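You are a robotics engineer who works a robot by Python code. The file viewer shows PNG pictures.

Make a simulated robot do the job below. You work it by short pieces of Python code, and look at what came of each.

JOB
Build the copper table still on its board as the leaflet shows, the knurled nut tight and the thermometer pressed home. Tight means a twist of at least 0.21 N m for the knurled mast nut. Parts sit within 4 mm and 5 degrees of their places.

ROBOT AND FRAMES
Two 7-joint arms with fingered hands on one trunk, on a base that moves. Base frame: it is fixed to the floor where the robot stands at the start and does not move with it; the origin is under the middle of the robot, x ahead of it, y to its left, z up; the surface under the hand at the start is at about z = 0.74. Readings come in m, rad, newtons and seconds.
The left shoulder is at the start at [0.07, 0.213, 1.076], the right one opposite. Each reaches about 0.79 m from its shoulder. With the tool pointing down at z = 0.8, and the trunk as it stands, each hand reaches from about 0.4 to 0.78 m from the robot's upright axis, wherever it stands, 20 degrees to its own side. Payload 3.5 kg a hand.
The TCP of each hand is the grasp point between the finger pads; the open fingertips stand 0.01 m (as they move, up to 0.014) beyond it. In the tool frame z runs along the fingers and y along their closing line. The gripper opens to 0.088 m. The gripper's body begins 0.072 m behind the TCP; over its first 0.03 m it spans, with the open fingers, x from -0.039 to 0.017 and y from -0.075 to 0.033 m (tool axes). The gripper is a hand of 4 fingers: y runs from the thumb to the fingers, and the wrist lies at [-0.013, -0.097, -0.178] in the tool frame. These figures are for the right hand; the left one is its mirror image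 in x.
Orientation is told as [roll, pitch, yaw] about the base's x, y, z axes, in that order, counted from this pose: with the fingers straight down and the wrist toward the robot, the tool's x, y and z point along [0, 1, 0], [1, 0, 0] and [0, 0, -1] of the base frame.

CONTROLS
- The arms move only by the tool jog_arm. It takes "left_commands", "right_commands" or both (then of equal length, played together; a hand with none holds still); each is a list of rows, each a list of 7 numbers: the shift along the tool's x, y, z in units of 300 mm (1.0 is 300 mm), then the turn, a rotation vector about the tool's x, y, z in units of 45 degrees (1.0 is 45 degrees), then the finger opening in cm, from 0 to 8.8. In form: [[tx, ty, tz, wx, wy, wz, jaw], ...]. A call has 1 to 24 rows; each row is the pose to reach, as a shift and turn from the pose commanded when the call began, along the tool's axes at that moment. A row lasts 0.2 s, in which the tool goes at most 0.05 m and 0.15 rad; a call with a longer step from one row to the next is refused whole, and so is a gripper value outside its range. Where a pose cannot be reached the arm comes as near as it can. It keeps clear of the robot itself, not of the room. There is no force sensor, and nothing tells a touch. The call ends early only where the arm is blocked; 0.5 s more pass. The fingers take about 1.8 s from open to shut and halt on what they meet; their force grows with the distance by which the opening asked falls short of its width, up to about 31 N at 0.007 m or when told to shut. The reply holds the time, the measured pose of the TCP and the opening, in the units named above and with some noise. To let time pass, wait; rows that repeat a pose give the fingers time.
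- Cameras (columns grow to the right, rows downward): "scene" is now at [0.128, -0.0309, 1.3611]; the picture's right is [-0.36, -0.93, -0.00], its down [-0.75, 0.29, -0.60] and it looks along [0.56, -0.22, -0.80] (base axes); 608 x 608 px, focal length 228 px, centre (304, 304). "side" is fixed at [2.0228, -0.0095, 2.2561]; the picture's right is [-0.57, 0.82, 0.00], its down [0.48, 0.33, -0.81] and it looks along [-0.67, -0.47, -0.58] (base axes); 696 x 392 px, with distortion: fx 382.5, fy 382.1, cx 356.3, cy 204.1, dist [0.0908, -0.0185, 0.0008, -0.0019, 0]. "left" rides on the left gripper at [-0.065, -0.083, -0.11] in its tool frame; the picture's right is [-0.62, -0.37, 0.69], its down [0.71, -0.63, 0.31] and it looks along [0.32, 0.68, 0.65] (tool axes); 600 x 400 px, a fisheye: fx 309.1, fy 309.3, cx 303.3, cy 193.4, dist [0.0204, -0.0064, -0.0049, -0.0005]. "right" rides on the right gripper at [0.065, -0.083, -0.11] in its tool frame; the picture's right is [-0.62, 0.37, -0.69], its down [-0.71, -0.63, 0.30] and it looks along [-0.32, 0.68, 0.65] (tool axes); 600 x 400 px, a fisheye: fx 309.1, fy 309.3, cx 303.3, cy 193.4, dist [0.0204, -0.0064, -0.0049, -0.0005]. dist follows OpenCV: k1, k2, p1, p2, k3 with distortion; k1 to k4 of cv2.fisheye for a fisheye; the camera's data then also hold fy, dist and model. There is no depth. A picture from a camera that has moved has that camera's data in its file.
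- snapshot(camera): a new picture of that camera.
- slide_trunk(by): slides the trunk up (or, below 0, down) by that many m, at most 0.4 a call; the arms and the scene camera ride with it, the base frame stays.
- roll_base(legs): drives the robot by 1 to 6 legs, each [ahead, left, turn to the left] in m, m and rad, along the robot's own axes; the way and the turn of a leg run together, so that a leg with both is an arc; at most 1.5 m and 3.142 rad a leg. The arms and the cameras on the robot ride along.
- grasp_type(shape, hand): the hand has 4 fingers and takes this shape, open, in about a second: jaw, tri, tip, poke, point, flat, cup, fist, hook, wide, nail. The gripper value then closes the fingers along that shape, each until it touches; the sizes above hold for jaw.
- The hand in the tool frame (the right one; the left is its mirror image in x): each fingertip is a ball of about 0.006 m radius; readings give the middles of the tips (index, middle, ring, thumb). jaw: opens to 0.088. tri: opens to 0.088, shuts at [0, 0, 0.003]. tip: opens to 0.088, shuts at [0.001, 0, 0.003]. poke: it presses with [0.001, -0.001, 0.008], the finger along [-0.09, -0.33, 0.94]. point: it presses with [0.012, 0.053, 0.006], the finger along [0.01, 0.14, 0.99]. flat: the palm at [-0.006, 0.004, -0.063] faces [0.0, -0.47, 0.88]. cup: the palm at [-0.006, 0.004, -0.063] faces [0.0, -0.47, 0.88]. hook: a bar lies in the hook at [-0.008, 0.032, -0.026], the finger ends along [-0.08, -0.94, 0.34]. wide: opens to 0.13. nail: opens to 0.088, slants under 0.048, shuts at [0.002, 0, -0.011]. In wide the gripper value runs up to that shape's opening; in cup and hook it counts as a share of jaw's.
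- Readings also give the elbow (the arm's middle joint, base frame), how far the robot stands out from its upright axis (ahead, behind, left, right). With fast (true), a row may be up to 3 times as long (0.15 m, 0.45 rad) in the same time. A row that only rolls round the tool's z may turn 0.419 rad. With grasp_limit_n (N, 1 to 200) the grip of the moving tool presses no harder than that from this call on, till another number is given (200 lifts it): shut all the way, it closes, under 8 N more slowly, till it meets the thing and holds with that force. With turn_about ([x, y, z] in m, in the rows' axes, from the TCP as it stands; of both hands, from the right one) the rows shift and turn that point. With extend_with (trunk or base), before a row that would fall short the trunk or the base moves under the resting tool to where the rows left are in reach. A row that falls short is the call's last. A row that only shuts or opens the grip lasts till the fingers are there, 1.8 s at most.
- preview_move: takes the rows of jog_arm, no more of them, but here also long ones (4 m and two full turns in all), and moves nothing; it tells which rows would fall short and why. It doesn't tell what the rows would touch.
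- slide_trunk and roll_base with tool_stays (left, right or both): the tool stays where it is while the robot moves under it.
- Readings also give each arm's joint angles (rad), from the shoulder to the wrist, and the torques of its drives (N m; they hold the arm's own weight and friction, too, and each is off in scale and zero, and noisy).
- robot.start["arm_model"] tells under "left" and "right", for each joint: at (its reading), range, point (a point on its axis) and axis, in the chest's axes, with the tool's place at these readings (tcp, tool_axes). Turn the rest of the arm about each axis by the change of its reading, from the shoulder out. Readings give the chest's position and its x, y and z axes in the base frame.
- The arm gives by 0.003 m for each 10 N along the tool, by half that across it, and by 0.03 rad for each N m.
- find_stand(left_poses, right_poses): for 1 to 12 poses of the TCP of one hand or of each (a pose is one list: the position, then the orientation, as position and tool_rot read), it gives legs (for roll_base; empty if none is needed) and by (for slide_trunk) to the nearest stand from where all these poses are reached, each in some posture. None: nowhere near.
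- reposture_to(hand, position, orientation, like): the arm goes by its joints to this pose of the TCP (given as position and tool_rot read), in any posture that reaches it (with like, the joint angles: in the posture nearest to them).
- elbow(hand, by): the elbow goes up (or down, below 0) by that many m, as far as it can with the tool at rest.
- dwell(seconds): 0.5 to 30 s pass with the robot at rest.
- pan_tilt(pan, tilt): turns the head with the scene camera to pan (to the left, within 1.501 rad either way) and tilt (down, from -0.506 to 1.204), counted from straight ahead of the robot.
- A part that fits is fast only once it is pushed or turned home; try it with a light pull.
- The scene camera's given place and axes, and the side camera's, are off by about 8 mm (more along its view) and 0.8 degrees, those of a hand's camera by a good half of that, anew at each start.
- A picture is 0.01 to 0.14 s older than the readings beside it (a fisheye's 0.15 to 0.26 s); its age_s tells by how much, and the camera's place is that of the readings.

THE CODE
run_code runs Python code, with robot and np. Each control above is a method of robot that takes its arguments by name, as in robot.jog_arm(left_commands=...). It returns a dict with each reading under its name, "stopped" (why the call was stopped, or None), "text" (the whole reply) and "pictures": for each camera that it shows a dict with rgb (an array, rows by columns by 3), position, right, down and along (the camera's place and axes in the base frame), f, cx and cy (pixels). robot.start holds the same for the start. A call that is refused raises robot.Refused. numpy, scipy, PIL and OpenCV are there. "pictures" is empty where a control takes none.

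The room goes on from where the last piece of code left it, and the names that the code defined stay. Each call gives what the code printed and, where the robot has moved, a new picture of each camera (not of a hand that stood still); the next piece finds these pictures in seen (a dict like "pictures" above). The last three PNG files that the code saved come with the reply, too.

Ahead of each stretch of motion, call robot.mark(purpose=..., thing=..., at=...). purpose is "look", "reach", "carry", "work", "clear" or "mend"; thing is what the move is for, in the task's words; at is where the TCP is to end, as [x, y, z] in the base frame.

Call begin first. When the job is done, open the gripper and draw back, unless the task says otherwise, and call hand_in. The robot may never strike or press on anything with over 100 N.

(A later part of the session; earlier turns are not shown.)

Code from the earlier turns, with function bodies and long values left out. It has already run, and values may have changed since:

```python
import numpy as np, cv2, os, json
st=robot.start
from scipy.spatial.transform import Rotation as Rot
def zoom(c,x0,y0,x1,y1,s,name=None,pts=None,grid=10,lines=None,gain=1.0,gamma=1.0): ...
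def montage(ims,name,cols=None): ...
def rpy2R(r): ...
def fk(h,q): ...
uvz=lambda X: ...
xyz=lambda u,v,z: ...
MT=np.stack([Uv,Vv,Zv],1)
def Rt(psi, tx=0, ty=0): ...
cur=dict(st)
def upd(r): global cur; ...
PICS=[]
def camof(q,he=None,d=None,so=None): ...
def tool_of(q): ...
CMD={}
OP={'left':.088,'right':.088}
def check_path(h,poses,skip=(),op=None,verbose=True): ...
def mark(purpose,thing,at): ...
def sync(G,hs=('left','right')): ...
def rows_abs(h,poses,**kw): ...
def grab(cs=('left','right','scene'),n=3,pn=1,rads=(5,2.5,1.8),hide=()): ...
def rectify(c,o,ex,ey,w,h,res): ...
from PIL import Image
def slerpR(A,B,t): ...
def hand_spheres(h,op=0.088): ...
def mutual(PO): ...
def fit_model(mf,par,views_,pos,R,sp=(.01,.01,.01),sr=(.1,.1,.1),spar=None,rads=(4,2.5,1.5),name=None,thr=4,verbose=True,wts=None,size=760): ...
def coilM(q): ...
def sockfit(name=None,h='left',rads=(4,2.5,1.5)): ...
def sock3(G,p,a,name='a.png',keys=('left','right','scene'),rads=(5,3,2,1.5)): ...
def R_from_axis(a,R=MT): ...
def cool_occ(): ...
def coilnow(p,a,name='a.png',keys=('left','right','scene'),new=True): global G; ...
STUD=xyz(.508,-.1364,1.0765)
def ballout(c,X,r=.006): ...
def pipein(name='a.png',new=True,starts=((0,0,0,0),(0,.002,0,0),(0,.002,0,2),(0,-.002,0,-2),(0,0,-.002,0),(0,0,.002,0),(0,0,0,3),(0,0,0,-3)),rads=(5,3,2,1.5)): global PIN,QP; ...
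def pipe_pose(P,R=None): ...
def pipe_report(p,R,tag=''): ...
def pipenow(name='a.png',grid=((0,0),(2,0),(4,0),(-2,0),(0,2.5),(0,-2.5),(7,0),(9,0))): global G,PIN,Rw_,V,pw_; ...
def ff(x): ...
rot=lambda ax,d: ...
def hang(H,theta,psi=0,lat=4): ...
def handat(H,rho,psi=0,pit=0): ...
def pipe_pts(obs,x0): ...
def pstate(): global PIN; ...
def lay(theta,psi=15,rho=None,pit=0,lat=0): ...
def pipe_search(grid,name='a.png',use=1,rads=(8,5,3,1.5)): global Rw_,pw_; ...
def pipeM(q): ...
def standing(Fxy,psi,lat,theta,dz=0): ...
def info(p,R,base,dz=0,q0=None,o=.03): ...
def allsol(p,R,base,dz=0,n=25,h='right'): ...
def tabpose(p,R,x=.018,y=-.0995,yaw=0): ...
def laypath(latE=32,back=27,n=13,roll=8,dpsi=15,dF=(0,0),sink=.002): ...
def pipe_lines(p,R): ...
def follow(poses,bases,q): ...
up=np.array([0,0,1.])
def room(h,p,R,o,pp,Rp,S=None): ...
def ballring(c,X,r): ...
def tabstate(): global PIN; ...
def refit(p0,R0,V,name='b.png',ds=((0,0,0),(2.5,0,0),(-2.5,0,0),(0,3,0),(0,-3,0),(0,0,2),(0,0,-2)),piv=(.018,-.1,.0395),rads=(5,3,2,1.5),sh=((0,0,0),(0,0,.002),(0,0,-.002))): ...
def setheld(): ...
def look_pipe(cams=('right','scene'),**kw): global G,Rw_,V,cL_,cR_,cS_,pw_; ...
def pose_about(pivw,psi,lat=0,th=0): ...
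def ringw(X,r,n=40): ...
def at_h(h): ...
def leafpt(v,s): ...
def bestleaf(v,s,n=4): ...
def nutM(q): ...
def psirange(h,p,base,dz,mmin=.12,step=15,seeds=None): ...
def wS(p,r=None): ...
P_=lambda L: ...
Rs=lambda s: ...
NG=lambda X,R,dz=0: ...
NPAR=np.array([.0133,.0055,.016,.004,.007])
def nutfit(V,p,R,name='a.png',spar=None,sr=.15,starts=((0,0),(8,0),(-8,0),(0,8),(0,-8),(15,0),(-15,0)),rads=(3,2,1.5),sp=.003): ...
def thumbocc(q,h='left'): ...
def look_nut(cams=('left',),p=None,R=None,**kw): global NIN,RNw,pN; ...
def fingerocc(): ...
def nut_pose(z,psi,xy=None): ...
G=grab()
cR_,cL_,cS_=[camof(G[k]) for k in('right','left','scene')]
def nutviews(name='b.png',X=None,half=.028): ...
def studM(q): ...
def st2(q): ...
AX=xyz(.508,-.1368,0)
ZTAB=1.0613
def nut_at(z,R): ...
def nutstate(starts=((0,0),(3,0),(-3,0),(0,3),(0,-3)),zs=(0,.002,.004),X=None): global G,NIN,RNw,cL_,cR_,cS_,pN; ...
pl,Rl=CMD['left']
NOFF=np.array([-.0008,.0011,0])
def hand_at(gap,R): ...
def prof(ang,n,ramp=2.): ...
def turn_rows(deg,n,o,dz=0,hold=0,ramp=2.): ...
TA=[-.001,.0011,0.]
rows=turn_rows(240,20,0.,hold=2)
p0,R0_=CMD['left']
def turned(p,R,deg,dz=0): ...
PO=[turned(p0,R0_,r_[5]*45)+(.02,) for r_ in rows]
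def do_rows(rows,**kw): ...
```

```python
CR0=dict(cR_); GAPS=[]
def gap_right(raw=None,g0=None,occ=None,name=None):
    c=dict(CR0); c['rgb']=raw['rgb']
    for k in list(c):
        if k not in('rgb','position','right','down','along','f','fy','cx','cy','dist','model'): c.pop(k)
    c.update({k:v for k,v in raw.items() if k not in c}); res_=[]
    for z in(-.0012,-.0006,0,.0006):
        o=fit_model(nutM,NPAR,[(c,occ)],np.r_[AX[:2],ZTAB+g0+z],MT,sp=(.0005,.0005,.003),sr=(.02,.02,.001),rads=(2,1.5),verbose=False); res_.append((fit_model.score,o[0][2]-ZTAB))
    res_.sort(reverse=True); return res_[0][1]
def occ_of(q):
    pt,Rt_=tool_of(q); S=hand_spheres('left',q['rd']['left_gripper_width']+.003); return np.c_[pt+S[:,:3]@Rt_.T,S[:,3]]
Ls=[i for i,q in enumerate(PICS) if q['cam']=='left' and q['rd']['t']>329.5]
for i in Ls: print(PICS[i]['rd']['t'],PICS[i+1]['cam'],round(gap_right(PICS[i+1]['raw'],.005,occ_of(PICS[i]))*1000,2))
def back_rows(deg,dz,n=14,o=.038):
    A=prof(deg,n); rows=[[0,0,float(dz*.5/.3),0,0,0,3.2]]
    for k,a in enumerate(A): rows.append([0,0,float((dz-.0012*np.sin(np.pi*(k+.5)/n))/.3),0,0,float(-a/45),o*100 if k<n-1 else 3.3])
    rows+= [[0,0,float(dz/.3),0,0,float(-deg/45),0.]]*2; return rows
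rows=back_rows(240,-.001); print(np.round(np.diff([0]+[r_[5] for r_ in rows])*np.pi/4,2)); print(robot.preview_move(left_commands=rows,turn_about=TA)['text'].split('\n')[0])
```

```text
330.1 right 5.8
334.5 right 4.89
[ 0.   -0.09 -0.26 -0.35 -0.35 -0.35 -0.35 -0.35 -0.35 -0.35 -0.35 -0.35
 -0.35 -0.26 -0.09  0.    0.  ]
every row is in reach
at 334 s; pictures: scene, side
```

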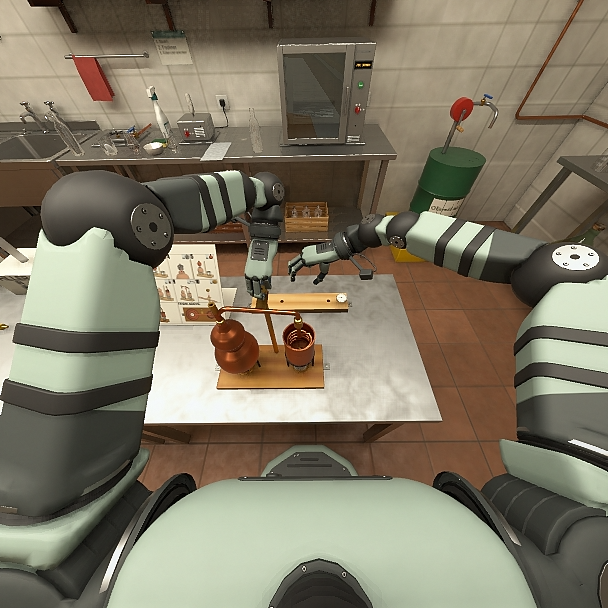

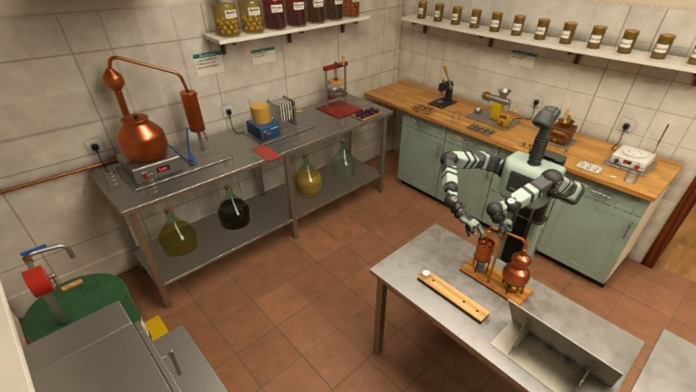

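```python
r=do_rows(rows,grasp_limit_n=12)
nutstate(zs=(-.001,0,.001)); print('gap',round(gap_right(G['right']['raw'],.0048,occ_of(G['left']))*1000,2))
```

```text
read-cmd [-0.5  0.5  0.4] [-7. -6. -5.] q [2.555, -0.054, 0.822, 1.864, 1.199, -0.401, 0.871] t 340.4
["left joints allow a turn about the tool's z of: [4.712, -0.524]"]
[(162, 0.11), (146, 0.09), (154, 0.1)]
{'left': [0.9, -0.9, -1.2, 0.5, -0.2, -0.1], 'right': [1.7, 1.0, -1.5, -0.3, -1.5, 0.7], 'scene': [-0.2, -0.1, 0.1, -0.1, 0.0, 0.4]}
[(180, 1.066), (180, 1.066), (180, 1.066), (179, 1.066), (179, 1.066)]
  fit n [122, 84] good 179 med 0.19 px sd mm [0.1 0.1 0.1] deg [0.2 0.4 0.1]
nut off axis [0.1 0.3] gap over tab mm 4.72 axis [-0.009 -0.016  1.   ] | top in tool [-0.2  1.6 -2.6] tool-cmd [ 0.2 -0.8 -0.1]
[[-0.0071, 0.0158, 0.003], [0.0072, 0.0163, 0.0035], [0.0005, -0.0167, 0.0014]] 0.0209 [10.85, 2.11, 0.98, -4.76, 0.99, 0.25, 0.12]
gap 4.73
at 340 s; pictures: scene, left, side, a.png, b.png
```

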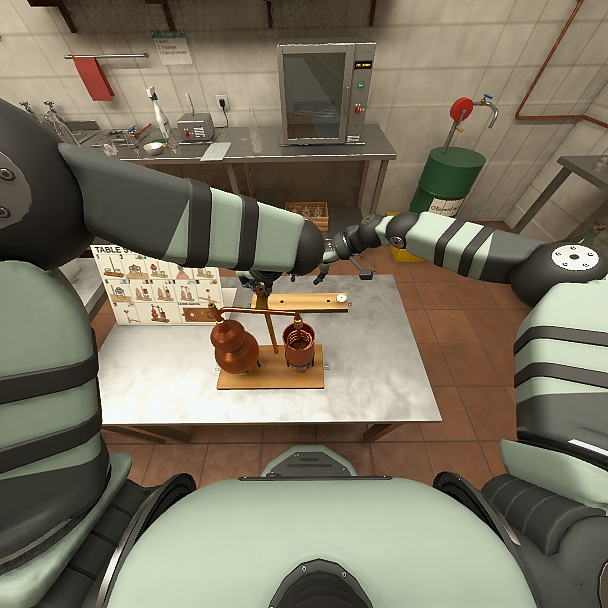

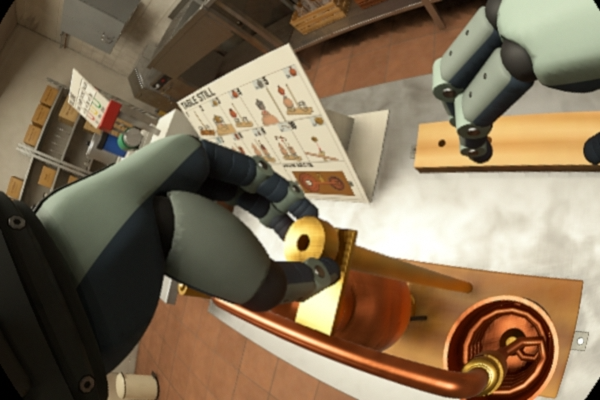

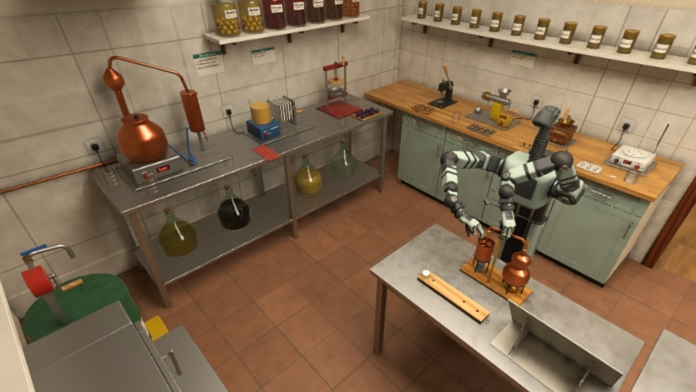

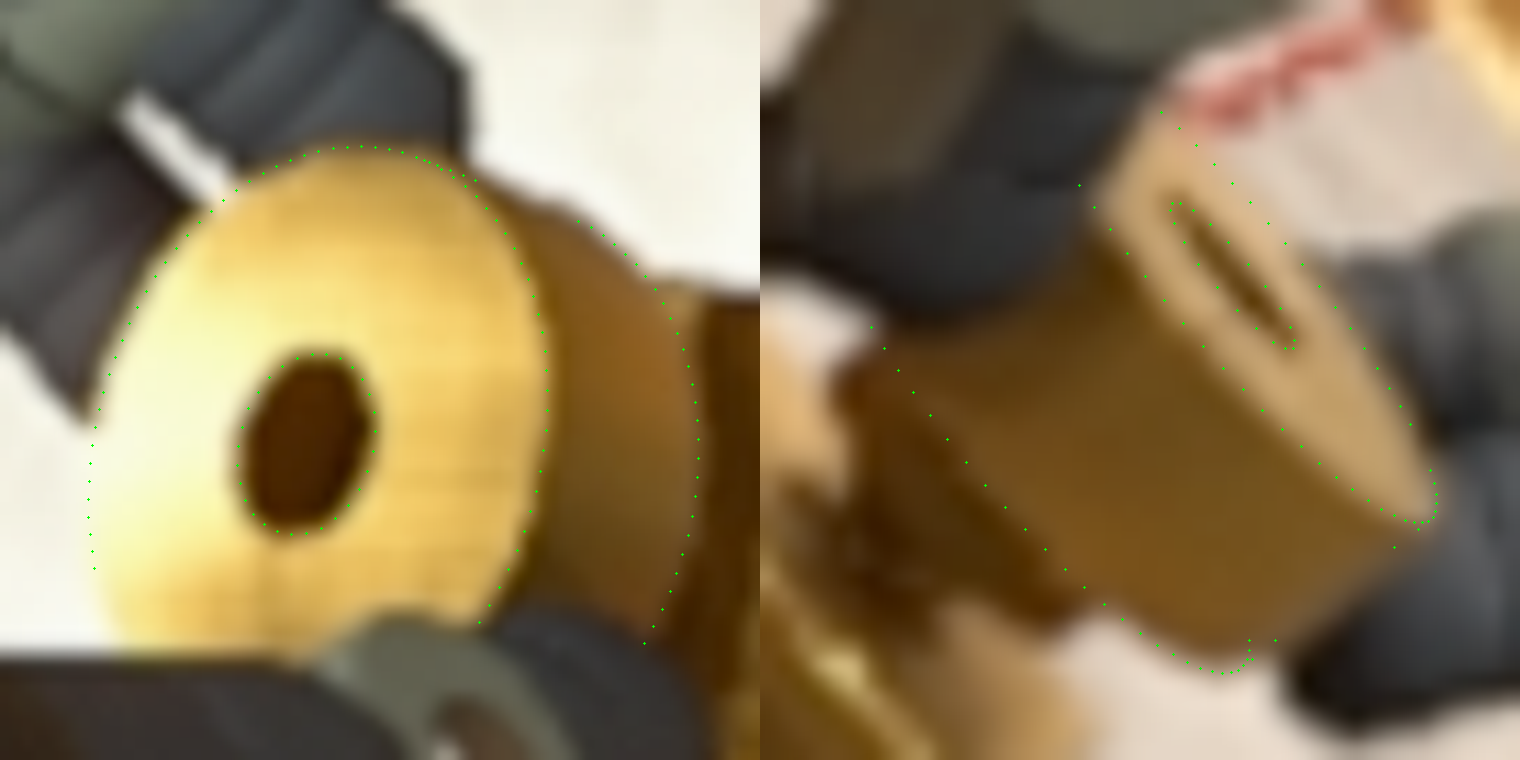

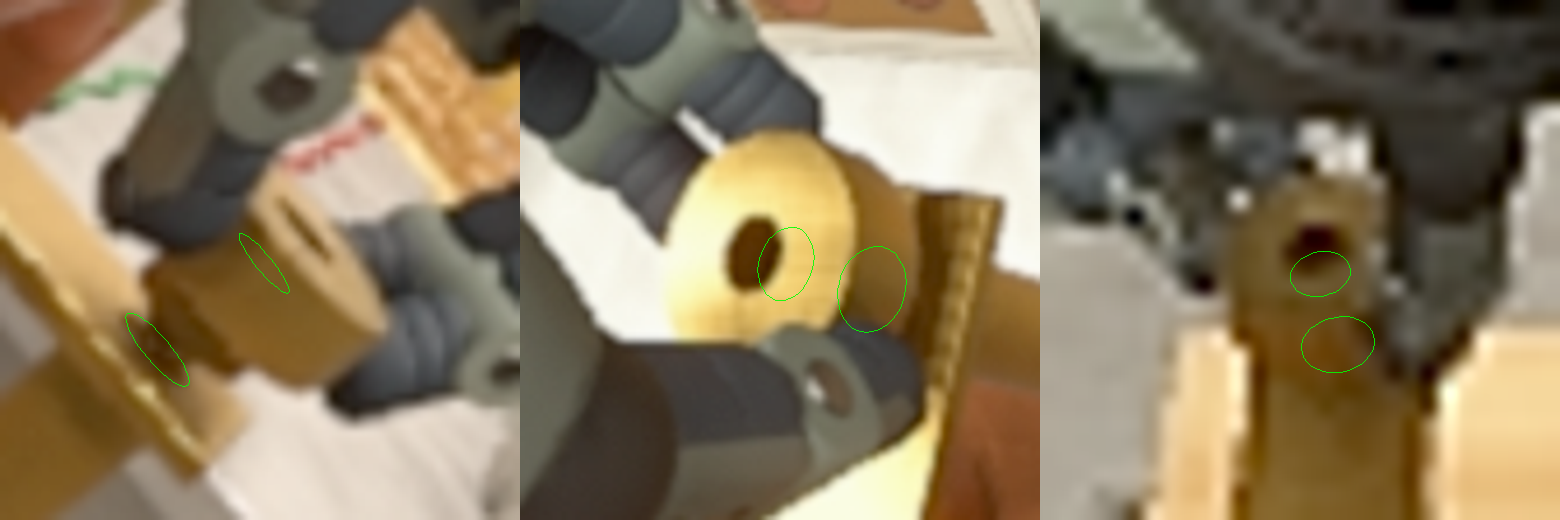

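```python
def quick(g0):
    global G,cR_,cL_
    G=grab(('left','right')); cR_,cL_=camof(G['right']),camof(G['left'])
    g=gap_right(G['right']['raw'],g0,occ_of(G['left'])); pt,Rt_=tool_of(G['left']); GAPS.append(g)
    print('GAP',round(g*1000,2),'nut top in tool',np.round(Rt_.T@(np.r_[AX[:2],ZTAB+g+.016]-pt)*1000,1),'tool-cmd',np.round(uvz(pt-CMD['left'][0])*1000,1),np.array(cur['left_fingertips'])[[0,1,3]].tolist(),cur['left_joint torques']); return g
r=do_rows(turn_rows(245,17,0.,dz=.0015,hold=2)); g=quick(.004)
nutviews(X=STUD)
```

```text
read-cmd [0.  2.1 2.2] [-11.  -4.  -5.] q [2.274, -0.105, 0.218, 1.155, -0.492, -1.78, -2.637] t 344.3
["left joints allow a turn about the tool's z of: [0.349, -4.887]"]
[(100, 0.17), (146, 0.09)]
{'left': [1.1, 1.4, -1.5, 1.3, -1.3, -5.0], 'right': [0.7, 1.1, -0.6, -0.4, -1.3, 0.6]}
GAP 3.78 nut top in tool [ 1.   2.  -1.7] tool-cmd [1.2 1.8 1.4] [[-0.0074, 0.0166, 0.0035], [0.0084, 0.0168, 0.0032], [0.0013, -0.0171, 0.0027]] [14.0, -0.05, 0.86, -5.04, -0.17, -0.28, 0.08]
at 344 s; pictures: scene, left, side, b.png
```

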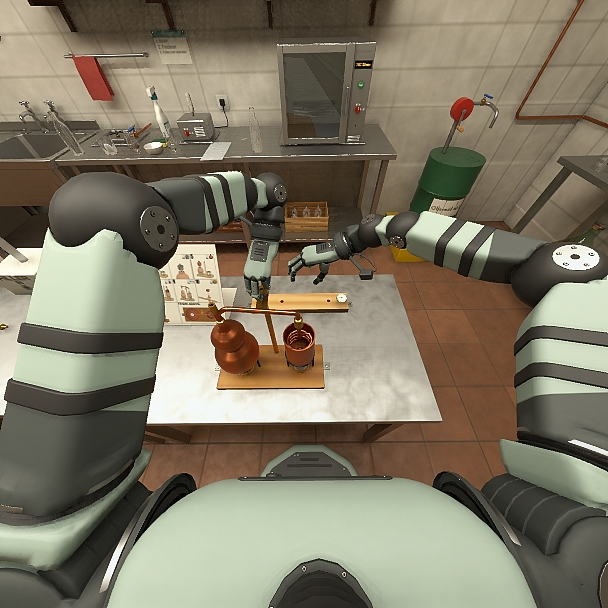

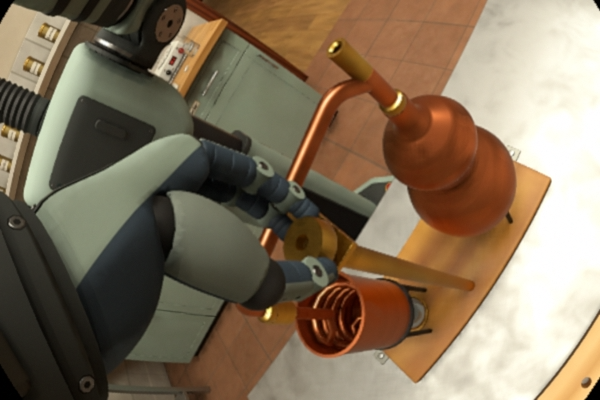

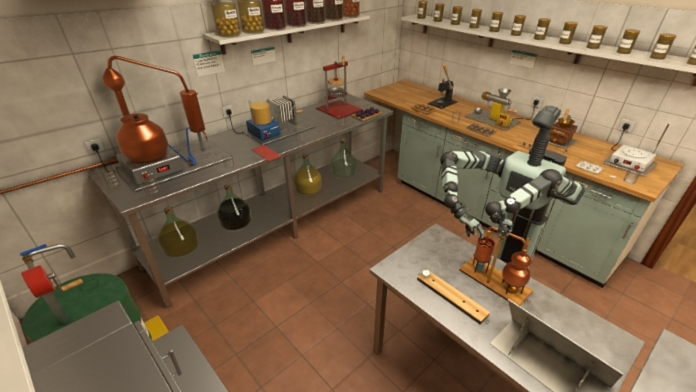

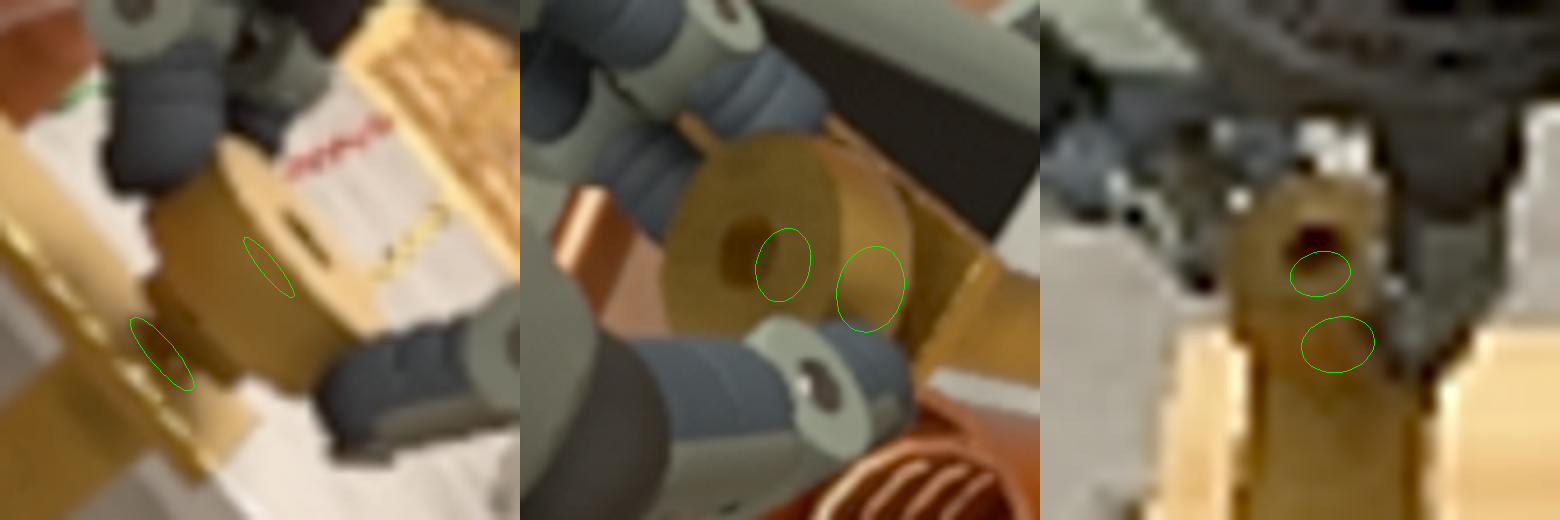

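```python
def back_rows(deg,dz,n=14,o=.038):
    A=prof(deg,n); rows=[[0,0,float(dz*.5/.3),0,0,-.01,3.4]]
    for k,a in enumerate(A): rows.append([0,0,float((dz-.0012*np.sin(np.pi*(k+.5)/n))/.3),0,0,float(-max(a/45,.01)),o*100 if k<n-2 else (3.3 if k==n-2 else 2.6)])
    rows+= [[0,0,float(dz/.3),0,0,float(-deg/45),0.]]; return rows
for k in range(3):
    r=do_rows(back_rows(245,-.0006)); print('  grip',cur['left_gripper_width'])
    if r.get('stopped') or not .016<cur['left_gripper_width']<.023: break
    r=do_rows(turn_rows(245,17,0.,dz=.0014,hold=1)); g1=quick(g-.0009)
    bad=r.get('stopped') or not .0005<g-g1<.0014; g=g1
    if bad or g<.0013: break
cS_=camof(grab(('scene',))['scene']); nutviews(X=STUD)
```

```text
read-cmd [-1.9  0.5  1.7] [-4. -2. -8.] q [2.555, -0.056, 0.822, 1.862, 1.199, -0.405, 0.864] t 348.4
["left joints allow a turn about the tool's z of: [4.712, -0.524]"]
  grip 0.0242
[(155, 0.09)]
{'scene': [-0.2, -0.1, 0.1, -0.1, 0.1, 0.4]}
at 348 s; pictures: scene, left, side, b.png
```

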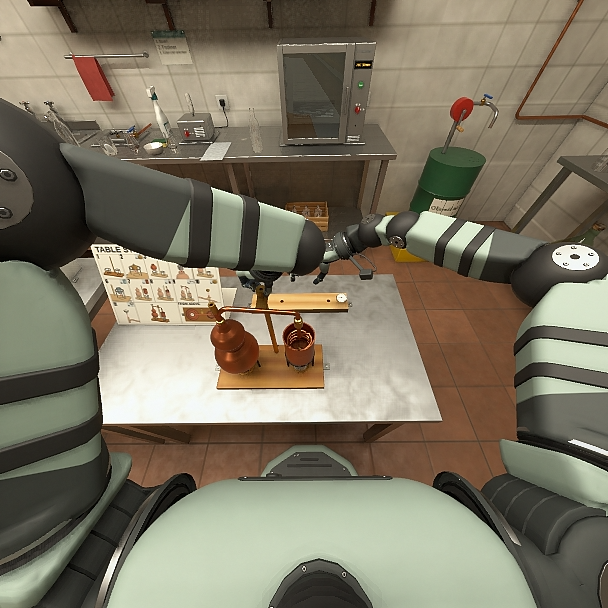

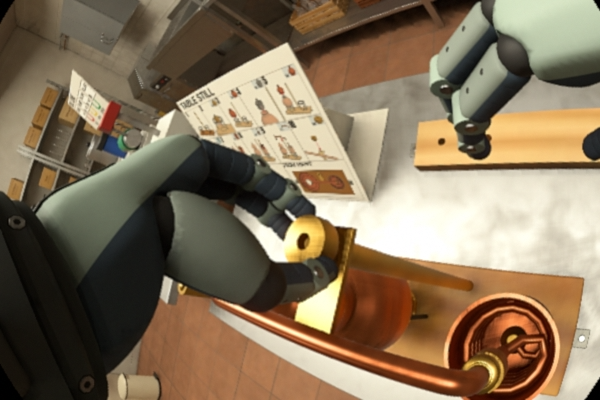

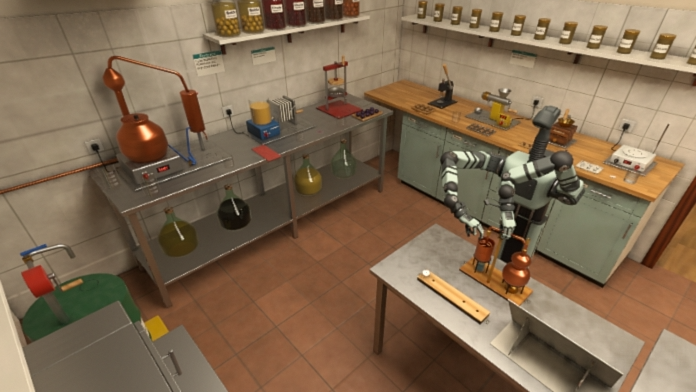

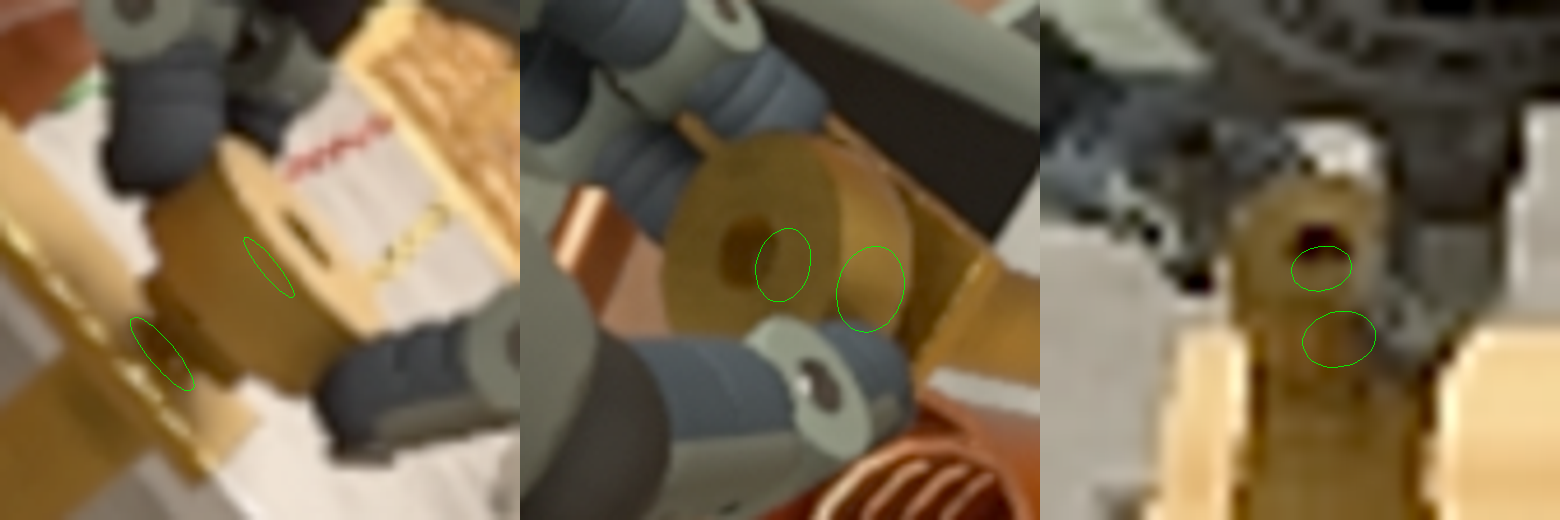

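```python
print(cur['left_fingertips'])
for k in range(3):
    if k:
        r=do_rows(back_rows(245,-.0006)); print('  grip',cur['left_gripper_width'],np.array(cur['left_fingertips'])[[0,1,3]].tolist())
        if r.get('stopped') or not .016<cur['left_gripper_width']<.028: break
    r=do_rows(turn_rows(245,17,0.,dz=.0014,hold=1)); g1=quick(g-.0009)
    bad=r.get('stopped') or not .0005<g-g1<.0014; g=g1
    if bad or g<.0013: break
cS_=camof(grab(('scene',))['scene']); nutviews(X=STUD)
```

```text
[[-0.0068, 0.0172, 0.0033], [0.0078, 0.0173, 0.0032], [0.0213, -0.0061, -0.0502], [0.0001, -0.0163, 0.0023]]
read-cmd [-1.2  0.6  1.2] [-7. -3. -5.] q [2.269, -0.112, 0.22, 1.15, -0.463, -1.782, -2.662] t 352.3
["left joints allow a turn about the tool's z of: [0.349, -4.887]"]
[(102, 0.12), (147, 0.09)]
{'left': [0.4, 0.5, -1.4, -0.2, -1.1, -0.6], 'right': [1.5, 0.9, -1.3, 0.3, -0.8, 1.0]}
GAP 2.81 nut top in tool [-0.7  2.7 -2.1] tool-cmd [ 1.5 -0.   0.8] [[-0.0068, 0.0172, 0.0033], [0.008, 0.0167, 0.0038], [-0.0003, -0.0157, 0.0021]] [14.74, 1.5, 0.23, -5.55, 0.06, -0.43, 0.08]
read-cmd [-1.3  0.9  1.2] [-3. -0. -5.] q [2.546, -0.049, 0.831, 1.862, 1.213, -0.4, 0.86] t 356.6
["left joints allow a turn about the tool's z of: [4.712, -0.524]"]
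  grip 0.0228 [[-0.0066, 0.0174, 0.004], [0.0074, 0.0161, 0.0033], [0.0007, -0.0169, 0.0019]]
read-cmd [-0.6 -1.2  1.3] [ -6.   3. -12.] q [2.269, -0.115, 0.216, 1.152, -0.464, -1.782, -2.669] t 360.8
["left joints allow a turn about the tool's z of: [0.349, -4.887]"]
[(102, 0.11), (148, 0.1)]
{'left': [0.2, 1.3, -2.0, -1.6, 0.0, 0.6], 'right': [1.2, 2.0, -0.2, -0.8, -0.9, 1.1]}
GAP 2.29 nut top in tool [-1.   2.6 -2.1] tool-cmd [ 1.3 -0.3  1.1] [[-0.0079, 0.0172, 0.0028], [0.0071, 0.0152, 0.0027], [-0.0003, -0.0164, 0.0016]] [15.27, 2.34, -0.65, -6.33, 0.22, -0.55, 0.16]
read-cmd [-0.9  1.1  1.5] [-9.  1. -6.] q [2.55, -0.052, 0.82, 1.862, 1.197, -0.401, 0.866] t 364.8
["left joints allow a turn about the tool's z of: [4.712, -0.524]"]
  grip 0.0237 [[-0.0069, 0.018, 0.0039], [0.0072, 0.0179, 0.0039], [-0.0002, -0.0188, 0.0026]]
read-cmd [0.  1.6 2.2] [-3.  3. -9.] q [2.264, -0.108, 0.22, 1.148, -0.497, -1.785, -2.627] t 368.6
["left joints allow a turn about the tool's z of: [0.349, -4.887]"]
[(73, 0.24), (146, 0.12)]
{'left': [0.2, 0.5, -0.6, -1.9, -0.9, 0.4], 'right': [0.6, 1.7, -1.2, -0.4, -1.0, 1.2]}
GAP 1.62 nut top in tool [ 0.7  2.  -2.6] tool-cmd [1.2 1.5 0.7] [[-0.0081, 0.0156, 0.0031], [0.0076, 0.0169, 0.0031], [0.001, -0.0167, 0.002]] [13.95, 0.11, 1.22, -4.9, -0.29, -0.26, -0.07]
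[(164, 0.1)]
{'scene': [-0.1, 0.1, -0.1, 0.1, 0.0, 0.5]}
at 369 s; pictures: scene, left, side, b.png
```

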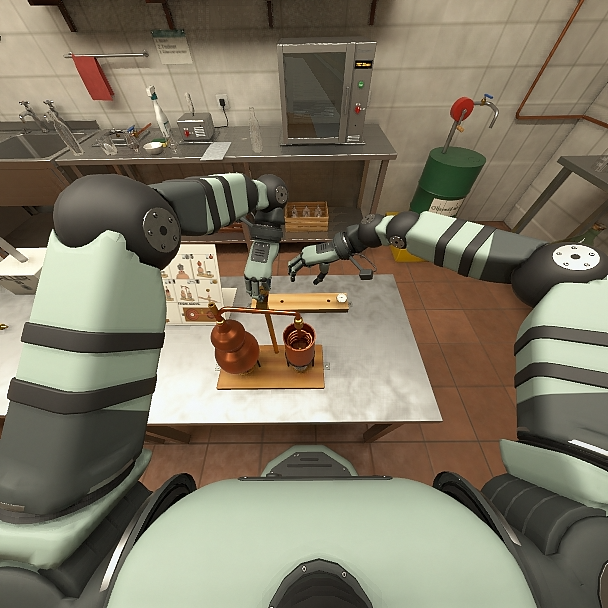

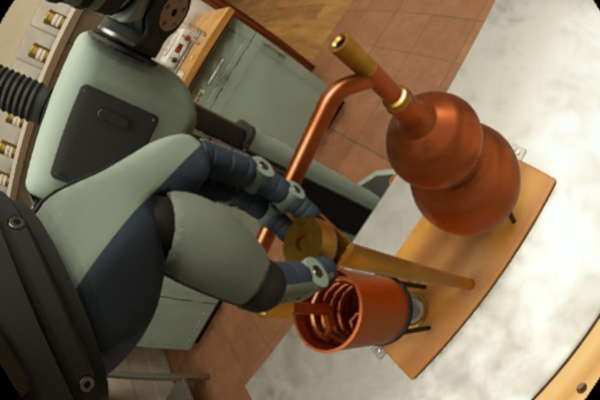

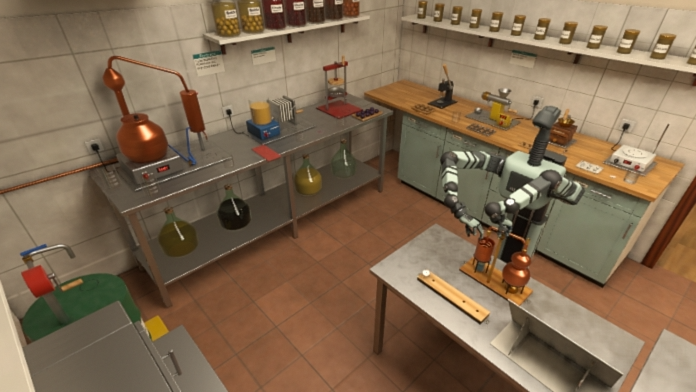

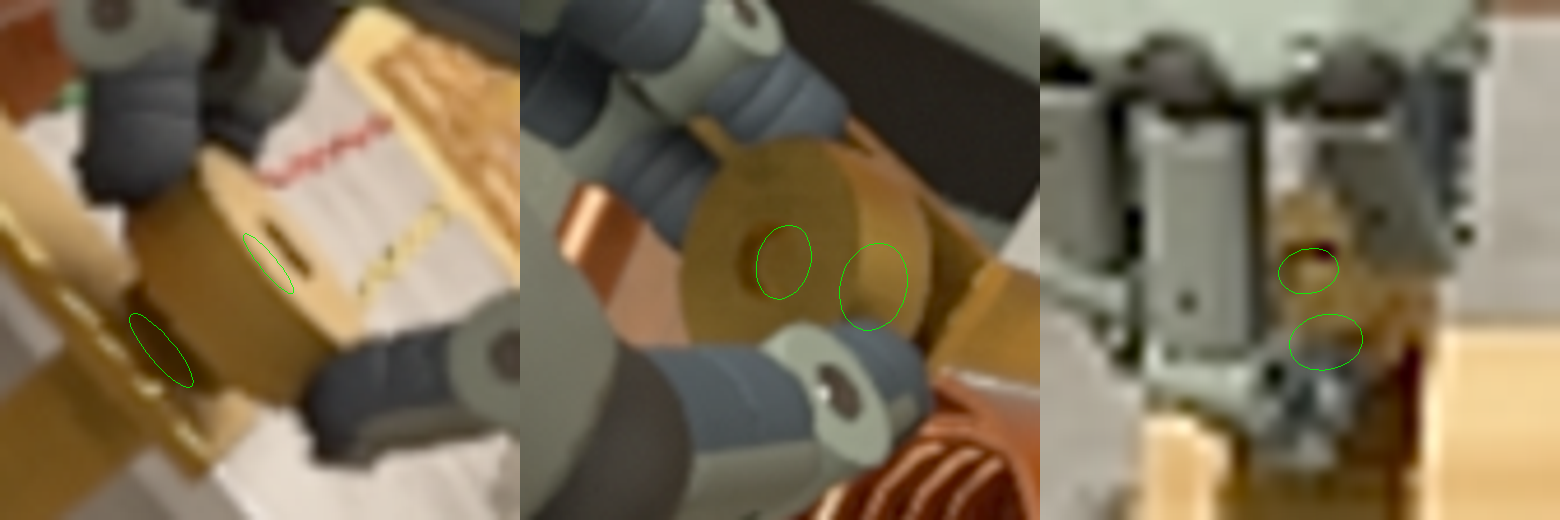

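```python
def ntM(q):
    g=q[0]; M=[]
    for e_ in nutM(NPAR):
        if e_[0]=='tube': M.append(('tube',[np.array(p)+[0,0,g] for p in e_[1]],*e_[2:]))
        elif e_[0]=='circ': M.append(('circ',np.array(e_[1])+[0,0,g],e_[2]))
        else: M.append(('occ',[np.array(p)+[0,0,g,0] for p in e_[1]]+[(0,0,g+.003,.0085)]))
    for a,b in(((-.04,.013,0),(-.016,.013,0)),((-.04,-.013,0),(.0128,-.013,0)),((-.04,-.013,-.004),(.0128,-.013,-.004)),((.0128,-.013,0),(.0128,.005,0))): M.append(('seg',np.array(a),np.array(b)))
    M.append(('tube',[(0,0,-.06),(0,0,-.009)],.0072,1))
    return M
def gap2(i,g0,name=None):
    res_=[]
    for dg in(-.0008,0,.0008):
        o=fit_model(ntM,[g0+dg],[(camof(PICS[i+1]),occ_of(PICS[i]))],np.r_[AX[:2],ZTAB],MT,sp=(.001,.0003,.001),sr=(.003,.003,.003),spar=[.003],rads=(2,1.5),verbose=False); res_.append((fit_model.score,o))
    res_.sort(key=lambda x:-x[0]); o=res_[0][1]
    if name: fit_model(ntM,o[2],[(camof(PICS[i+1]),occ_of(PICS[i]))],o[0],o[1],sp=(.001,.0003,.001),sr=(.003,.003,.003),spar=[.003],rads=(1.5,),name=name)
    return round(o[2][0]*1000,2),[(int(s),round(o[2][0]*1000,2)) for s,o in res_]
Ls=[i for i,q in enumerate(PICS) if q['cam']=='left' and q['rd']['t']>329.5]
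for i,g0 in zip(Ls,(5.6,4.8,4.7,3.8,2.9,2.2,1.5)): print(i,PICS[i]['rd']['t'],gap2(i,g0/1000,'a.png' if i==Ls[-1] else None))
def sidev(i,res=.0001):
    return planeview2(camof(PICS[i+1]),res)
def planeview2(c,res=.0001):
    im=rectify(c,xyz(.508-.022,-.1368,1.088),xyz(1,0,0),-up,.044,.036,res); return Image.fromarray((np.clip(np.array(im)/255.*1.15,0,1)**.6*255).astype(np.uint8))
montage([sidev(i,.00012) for i in Ls],'b.png',4)
```

```text
255 330.1 (np.float64(5.63), [(208, np.float64(5.63)), (208, np.float64(5.64)), (208, np.float64(5.65))])
258 334.5 (np.float64(4.85), [(204, np.float64(4.85)), (204, np.float64(4.85)), (203, np.float64(4.86))])
261 340.4 (np.float64(4.69), [(190, np.float64(4.69)), (187, np.float64(4.7)), (186, np.float64(4.66))])
264 344.3 (np.float64(4.01), [(205, np.float64(4.01)), (204, np.float64(4.01)), (202, np.float64(4.0))])
267 352.3 (np.float64(3.1), [(206, np.float64(3.1)), (200, np.float64(3.08)), (200, np.float64(3.09))])
269 360.8 (np.float64(1.45), [(191, np.float64(1.45)), (191, np.float64(1.47)), (190, np.float64(1.48))])
  fit n [279] good 211 med 0.19 px sd mm [0.1 0.3 0.1] deg [0.2 0.1 0.2]
271 368.6 (np.float64(0.53), [(200, np.float64(0.53)), (200, np.float64(1.51)), (189, np.float64(1.42))])
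at 369 s; pictures: a.png, b.png
```

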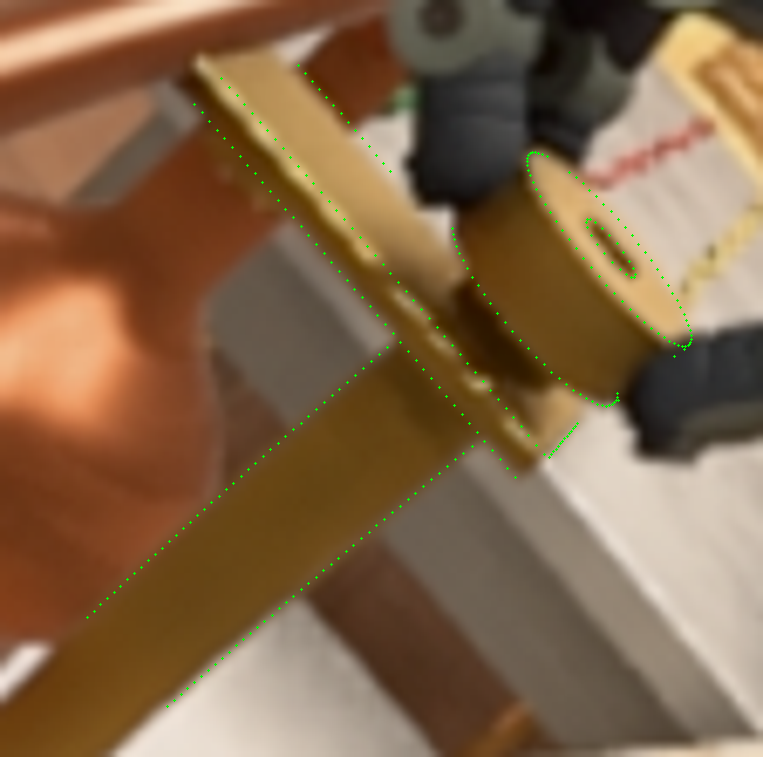

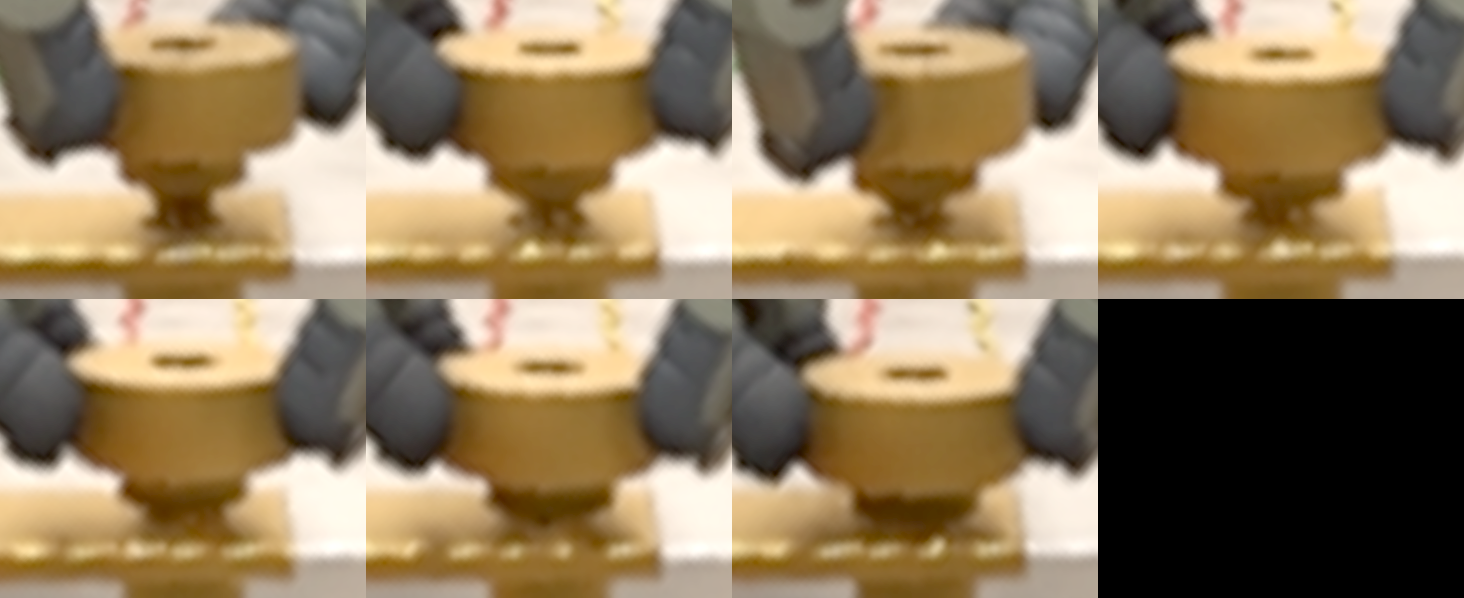

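```python
def tqs(n=12):
    o=[];T=[]
    for k in range(n):
        r=robot.preview_move(left_commands=[[0,0,0,0,0,0,0.]])
        if 'left_joint torques' not in r: return None
        o.append(r['left_joint torques']); T.append(r['left_fingertips'])
    return np.mean(o,0),np.std(o,0),np.mean(T,0),np.std(T,0).max()
r=do_rows(back_rows(245,-.0006)); print('  grip',cur['left_gripper_width'],np.array(cur['left_fingertips'])[[0,1,3]].tolist())
r=do_rows(turn_rows(245,17,0.,dz=.0012,hold=1)); g=quick(.0007)
print(tqs())
Ls=[i for i,q in enumerate(PICS) if q['cam']=='left' and q['rd']['t']>329.5]
montage([sidev(i,.00009) for i in Ls[-3:]],'b.png',3)
```

```text
read-cmd [-0.9  0.9  2.4] [-4.  2. -3.] q [2.548, -0.052, 0.824, 1.864, 1.203, -0.401, 0.866] t 372.7
["left joints allow a turn about the tool's z of: [4.712, -0.524]"]
  grip 0.0209 [[-0.007, 0.0179, 0.004], [0.007, 0.016, 0.0044], [0.0003, -0.0167, 0.003]]
read-cmd [-1.3 -0.9  1. ] [-8. -2. -9.] q [2.269, -0.115, 0.211, 1.159, -0.468, -1.772, -2.669] t 376.5
["left joints allow a turn about the tool's z of: [0.349, -4.887]"]
[(77, 0.22), (146, 0.11)]
{'left': [0.2, 1.5, -0.8, 0.3, 0.1, -0.7], 'right': [0.9, 1.8, -0.8, -0.7, -0.7, 1.3]}
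GAP 0.39 nut top in tool [-1.4  1.7 -1.9] tool-cmd [ 0.4 -0.4  0.8] [[-0.0064, 0.0167, 0.0033], [0.0074, 0.0155, 0.0024], [-0.0005, -0.0161, 0.0018]] [15.08, 1.36, -0.88, -5.89, 0.03, -0.65, 0.13]
None
at 377 s; pictures: scene, side, b.png
```

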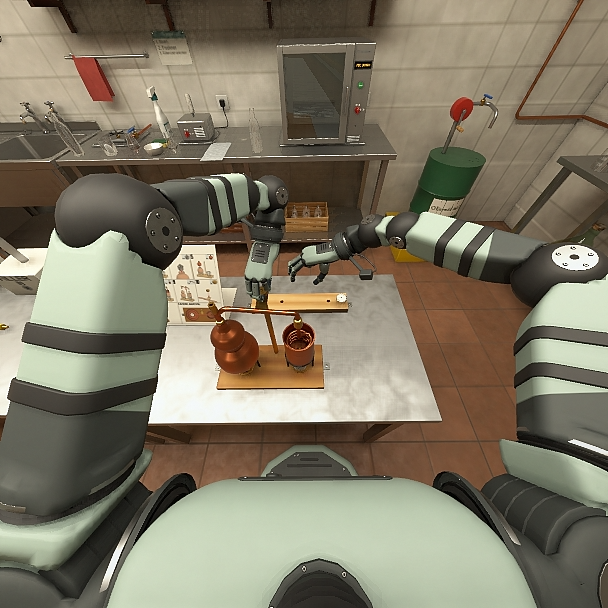

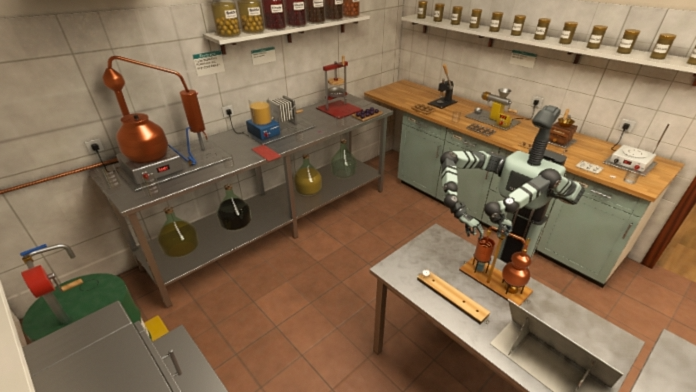

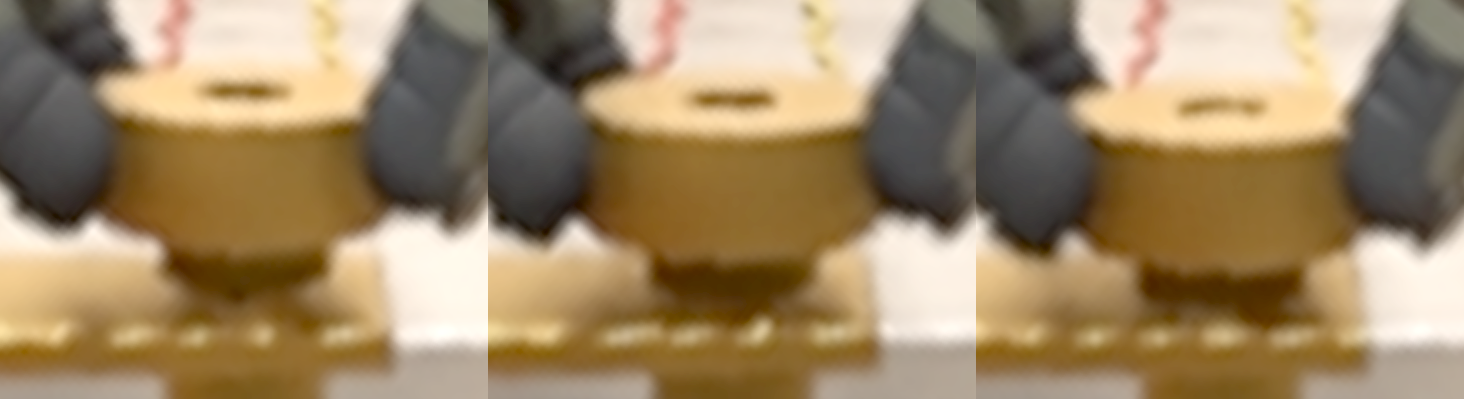

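```python
HIST=[]
def note(tag):
    T=np.array(cur['left_fingertips'])*1000; D=(T[0,0]+T[1,0])/2-T[3,0]; q=np.array(cur['left_joint angles'])
    t,R,Ps,As=fk('left',q); HIST.append((tag,D,cur['left_joint torques'],As[:,2].copy(),q))
    print(tag,'D %.1f'%D,T[[0,1,3]].round(1).tolist(),'tq',cur['left_joint torques'],'axis z',np.round(As[:,2],2)); return D
r=do_rows(back_rows(245,-.0003)+[[0,0,-.0003/.3,0,0,-245/45,0.]],grasp_limit_n=22); note('gripped')
r=do_rows(turn_rows(100,8,0.,dz=.0003,hold=1)); D=note('100'); g=quick(.0003); IM=[zoom(cL_,265,190,355,295,5,grid=0,gamma=.6)]
tot=100
while D<3.5 and tot<240:
    r=do_rows(turn_rows(45,5,0.,hold=1,ramp=1.5)); tot+=45; D=note(str(tot)); g=quick(.0001); IM.append(zoom(cL_,265,190,355,295,5,grid=0,gamma=.6))
montage(IM,'a.png',3)
Ls=[i for i,q in enumerate(PICS) if q['cam']=='left' and q['rd']['t']>376]
montage([sidev(i,.00009) for i in Ls],'b.png',3)
```

```text
read-cmd [-0.4  0.7  1.9] [-3. -1. -6.] q [2.534, -0.045, 0.838, 1.861, 1.222, -0.387, 0.862] t 380.7
["left joints allow a turn about the tool's z of: [4.712, -0.524]"]
gripped D 1.1 [[-6.7, 15.1, 3.3], [7.6, 16.0, 1.8], [-0.7, -15.6, 2.7]] tq [11.2, 3.0, 0.8, -4.11, 1.09, 0.27, 0.09] axis z [ 0.    0.57 -0.82 -0.4   0.67 -0.45  0.8 ]
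read-cmd [1.6 5.4 0.6] [-6. -4.  6.] q [2.538, 0.639, 0.682, 2.026, 0.426, -0.257, -0.976] t 382.6
["left joints allow a turn about the tool's z of: [2.967, -2.269]"]
100 D 1.7 [[-7.1, 17.9, 3.3], [7.6, 13.3, 1.7], [-1.5, -15.6, 2.2]] tq [9.38, -3.81, 4.68, -2.06, -1.38, -1.0, -0.01] axis z [ 0.    0.57 -0.66 -0.74  0.54  0.51  0.79]
[(82, 0.48), (141, 0.13)]
{'left': [0.7, 1.5, 0.8, 0.5, 1.4, -0.4], 'right': [0.8, 1.5, -1.1, -0.3, -1.1, 0.9]}
GAP 0.49 nut top in tool [-5.2  4.2 -5.6] tool-cmd [ 1.1  5.2 -2.8] [[-0.0071, 0.0179, 0.0033], [0.0076, 0.0133, 0.0017], [-0.0015, -0.0156, 0.0022]] [9.38, -3.81, 4.68, -2.06, -1.38, -1.0, -0.01]
read-cmd [ 3.9 -4.7  5.2] [-15. -15.  -8.] q [2.41, 0.536, 0.627, 1.696, 0.187, -0.871, -1.634] t 384.3
["left joints allow a turn about the tool's z of: [2.094, -3.142]"]
145 D -7.6 [[-7.2, 12.1, 4.3], [7.0, 6.4, 1.7], [7.5, 3.9, -4.0]] tq [9.34, -2.05, -0.06, 0.13, 1.72, -3.29, 0.34] axis z [ 0.    0.67 -0.64 -0.7   0.6   0.62  0.79]
[(170, 0.08), (146, 0.1)]
{'left': [0.5, 1.7, -0.6, 0.3, 1.2, 0.2], 'right': [1.2, 0.8, -0.6, -0.4, -0.7, 0.1]}
GAP 0.58 nut top in tool [-7.5 -1.3  1.4] tool-cmd [ 6.1 -2.9  4.4] [[-0.0072, 0.0121, 0.0043], [0.007, 0.0064, 0.0017], [0.0075, 0.0039, -0.004]] [9.34, -2.05, -0.06, 0.13, 1.72, -3.29, 0.34]
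read-cmd [-2.9 -5.9  4.2] [-21.  -8. -22.] q [2.292, 0.251, 0.501, 1.354, -0.059, -1.442, -2.124] t 385.9
["left joints allow a turn about the tool's z of: [1.396, -3.84]"]
190 D -5.6 [[-1.7, 11.1, 4.2], [7.7, 5.7, 1.6], [8.6, 5.6, -2.4]] tq [12.27, 1.89, -3.42, -5.87, 1.41, -0.89, 0.26] axis z [ 0.    0.75 -0.64 -0.51  0.75  0.53  0.79]
[(89, 0.16), (145, 0.08)]
{'left': [-1.2, 2.4, -1.1, 0.1, -0.2, -0.7], 'right': [1.2, 2.7, -1.4, -0.5, -1.6, 1.4]}
GAP 0.41 nut top in tool [-6.8 -2.9  1.3] tool-cmd [ 0.4 -6.9  4.1] [[-0.0017, 0.0111, 0.0042], [0.0077, 0.0057, 0.0016], [0.0086, 0.0056, -0.0024]] [12.27, 1.89, -3.42, -5.87, 1.41, -0.89, 0.26]
read-cmd [-5.3 -9.2  3.6] [-19.   5. -19.] q [2.257, -0.051, 0.291, 1.166, -0.332, -1.758, -2.613] t 387.5
["left joints allow a turn about the tool's z of: [0.524, -4.712]"]
235 D -2.4 [[-1.5, 9.2, 4.0], [7.8, 6.6, 2.7], [5.6, 5.8, -3.3]] tq [14.83, 6.89, -7.17, -8.3, 1.22, -0.64, 0.54] axis z [ 0.    0.77 -0.63 -0.19  0.88  0.32  0.8 ]
[(100, 0.13), (150, 0.12)]
{'left': [1.1, 0.9, -1.4, -2.6, 1.1, -0.6], 'right': [1.0, 1.7, -0.3, 0.2, -2.3, 0.8]}
GAP -0.84 nut top in tool [-9.9 -1.9  0.1] tool-cmd [-4.  -8.4  1.7] [[-0.0015, 0.0092, 0.004], [0.0078, 0.0066, 0.0027], [0.0056, 0.0058, -0.0033]] [14.83, 6.89, -7.17, -8.3, 1.22, -0.64, 0.54]
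read-cmd [-12.8 -10.6   1.8] [-20.  13.  -9.] q [2.258, -0.295, -0.007, 1.11, -1.178, -1.77, -2.632] t 389.0
["left joints allow a turn about the tool's z of: [0.0, -5.236]"]
280 D -2.6 [[-0.8, 5.7, 3.3], [8.1, 5.0, 2.8], [6.3, 5.0, -2.3]] tq [16.93, 9.24, -9.7, -10.33, 1.83, -4.11, 1.03] axis z [ 0.    0.77 -0.61  0.19  0.89  0.32  0.8 ]
[(91, 0.15), (154, 0.14)]
{'left': [1.7, 0.5, -1.4, 0.4, 0.6, -0.6], 'right': [1.2, 1.8, -0.8, 0.9, -1.9, 1.6]}
GAP -1.82 nut top in tool [-15.3   3.2   0.4] tool-cmd [ -9.8 -10.5   1.3] [[-0.0008, 0.0057, 0.0033], [0.0081, 0.005, 0.0028], [0.0063, 0.005, -0.0023]] [16.93, 9.24, -9.7, -10.33, 1.83, -4.11, 1.03]
at 389 s; pictures: scene, right, left, side, a.png, b.png
```

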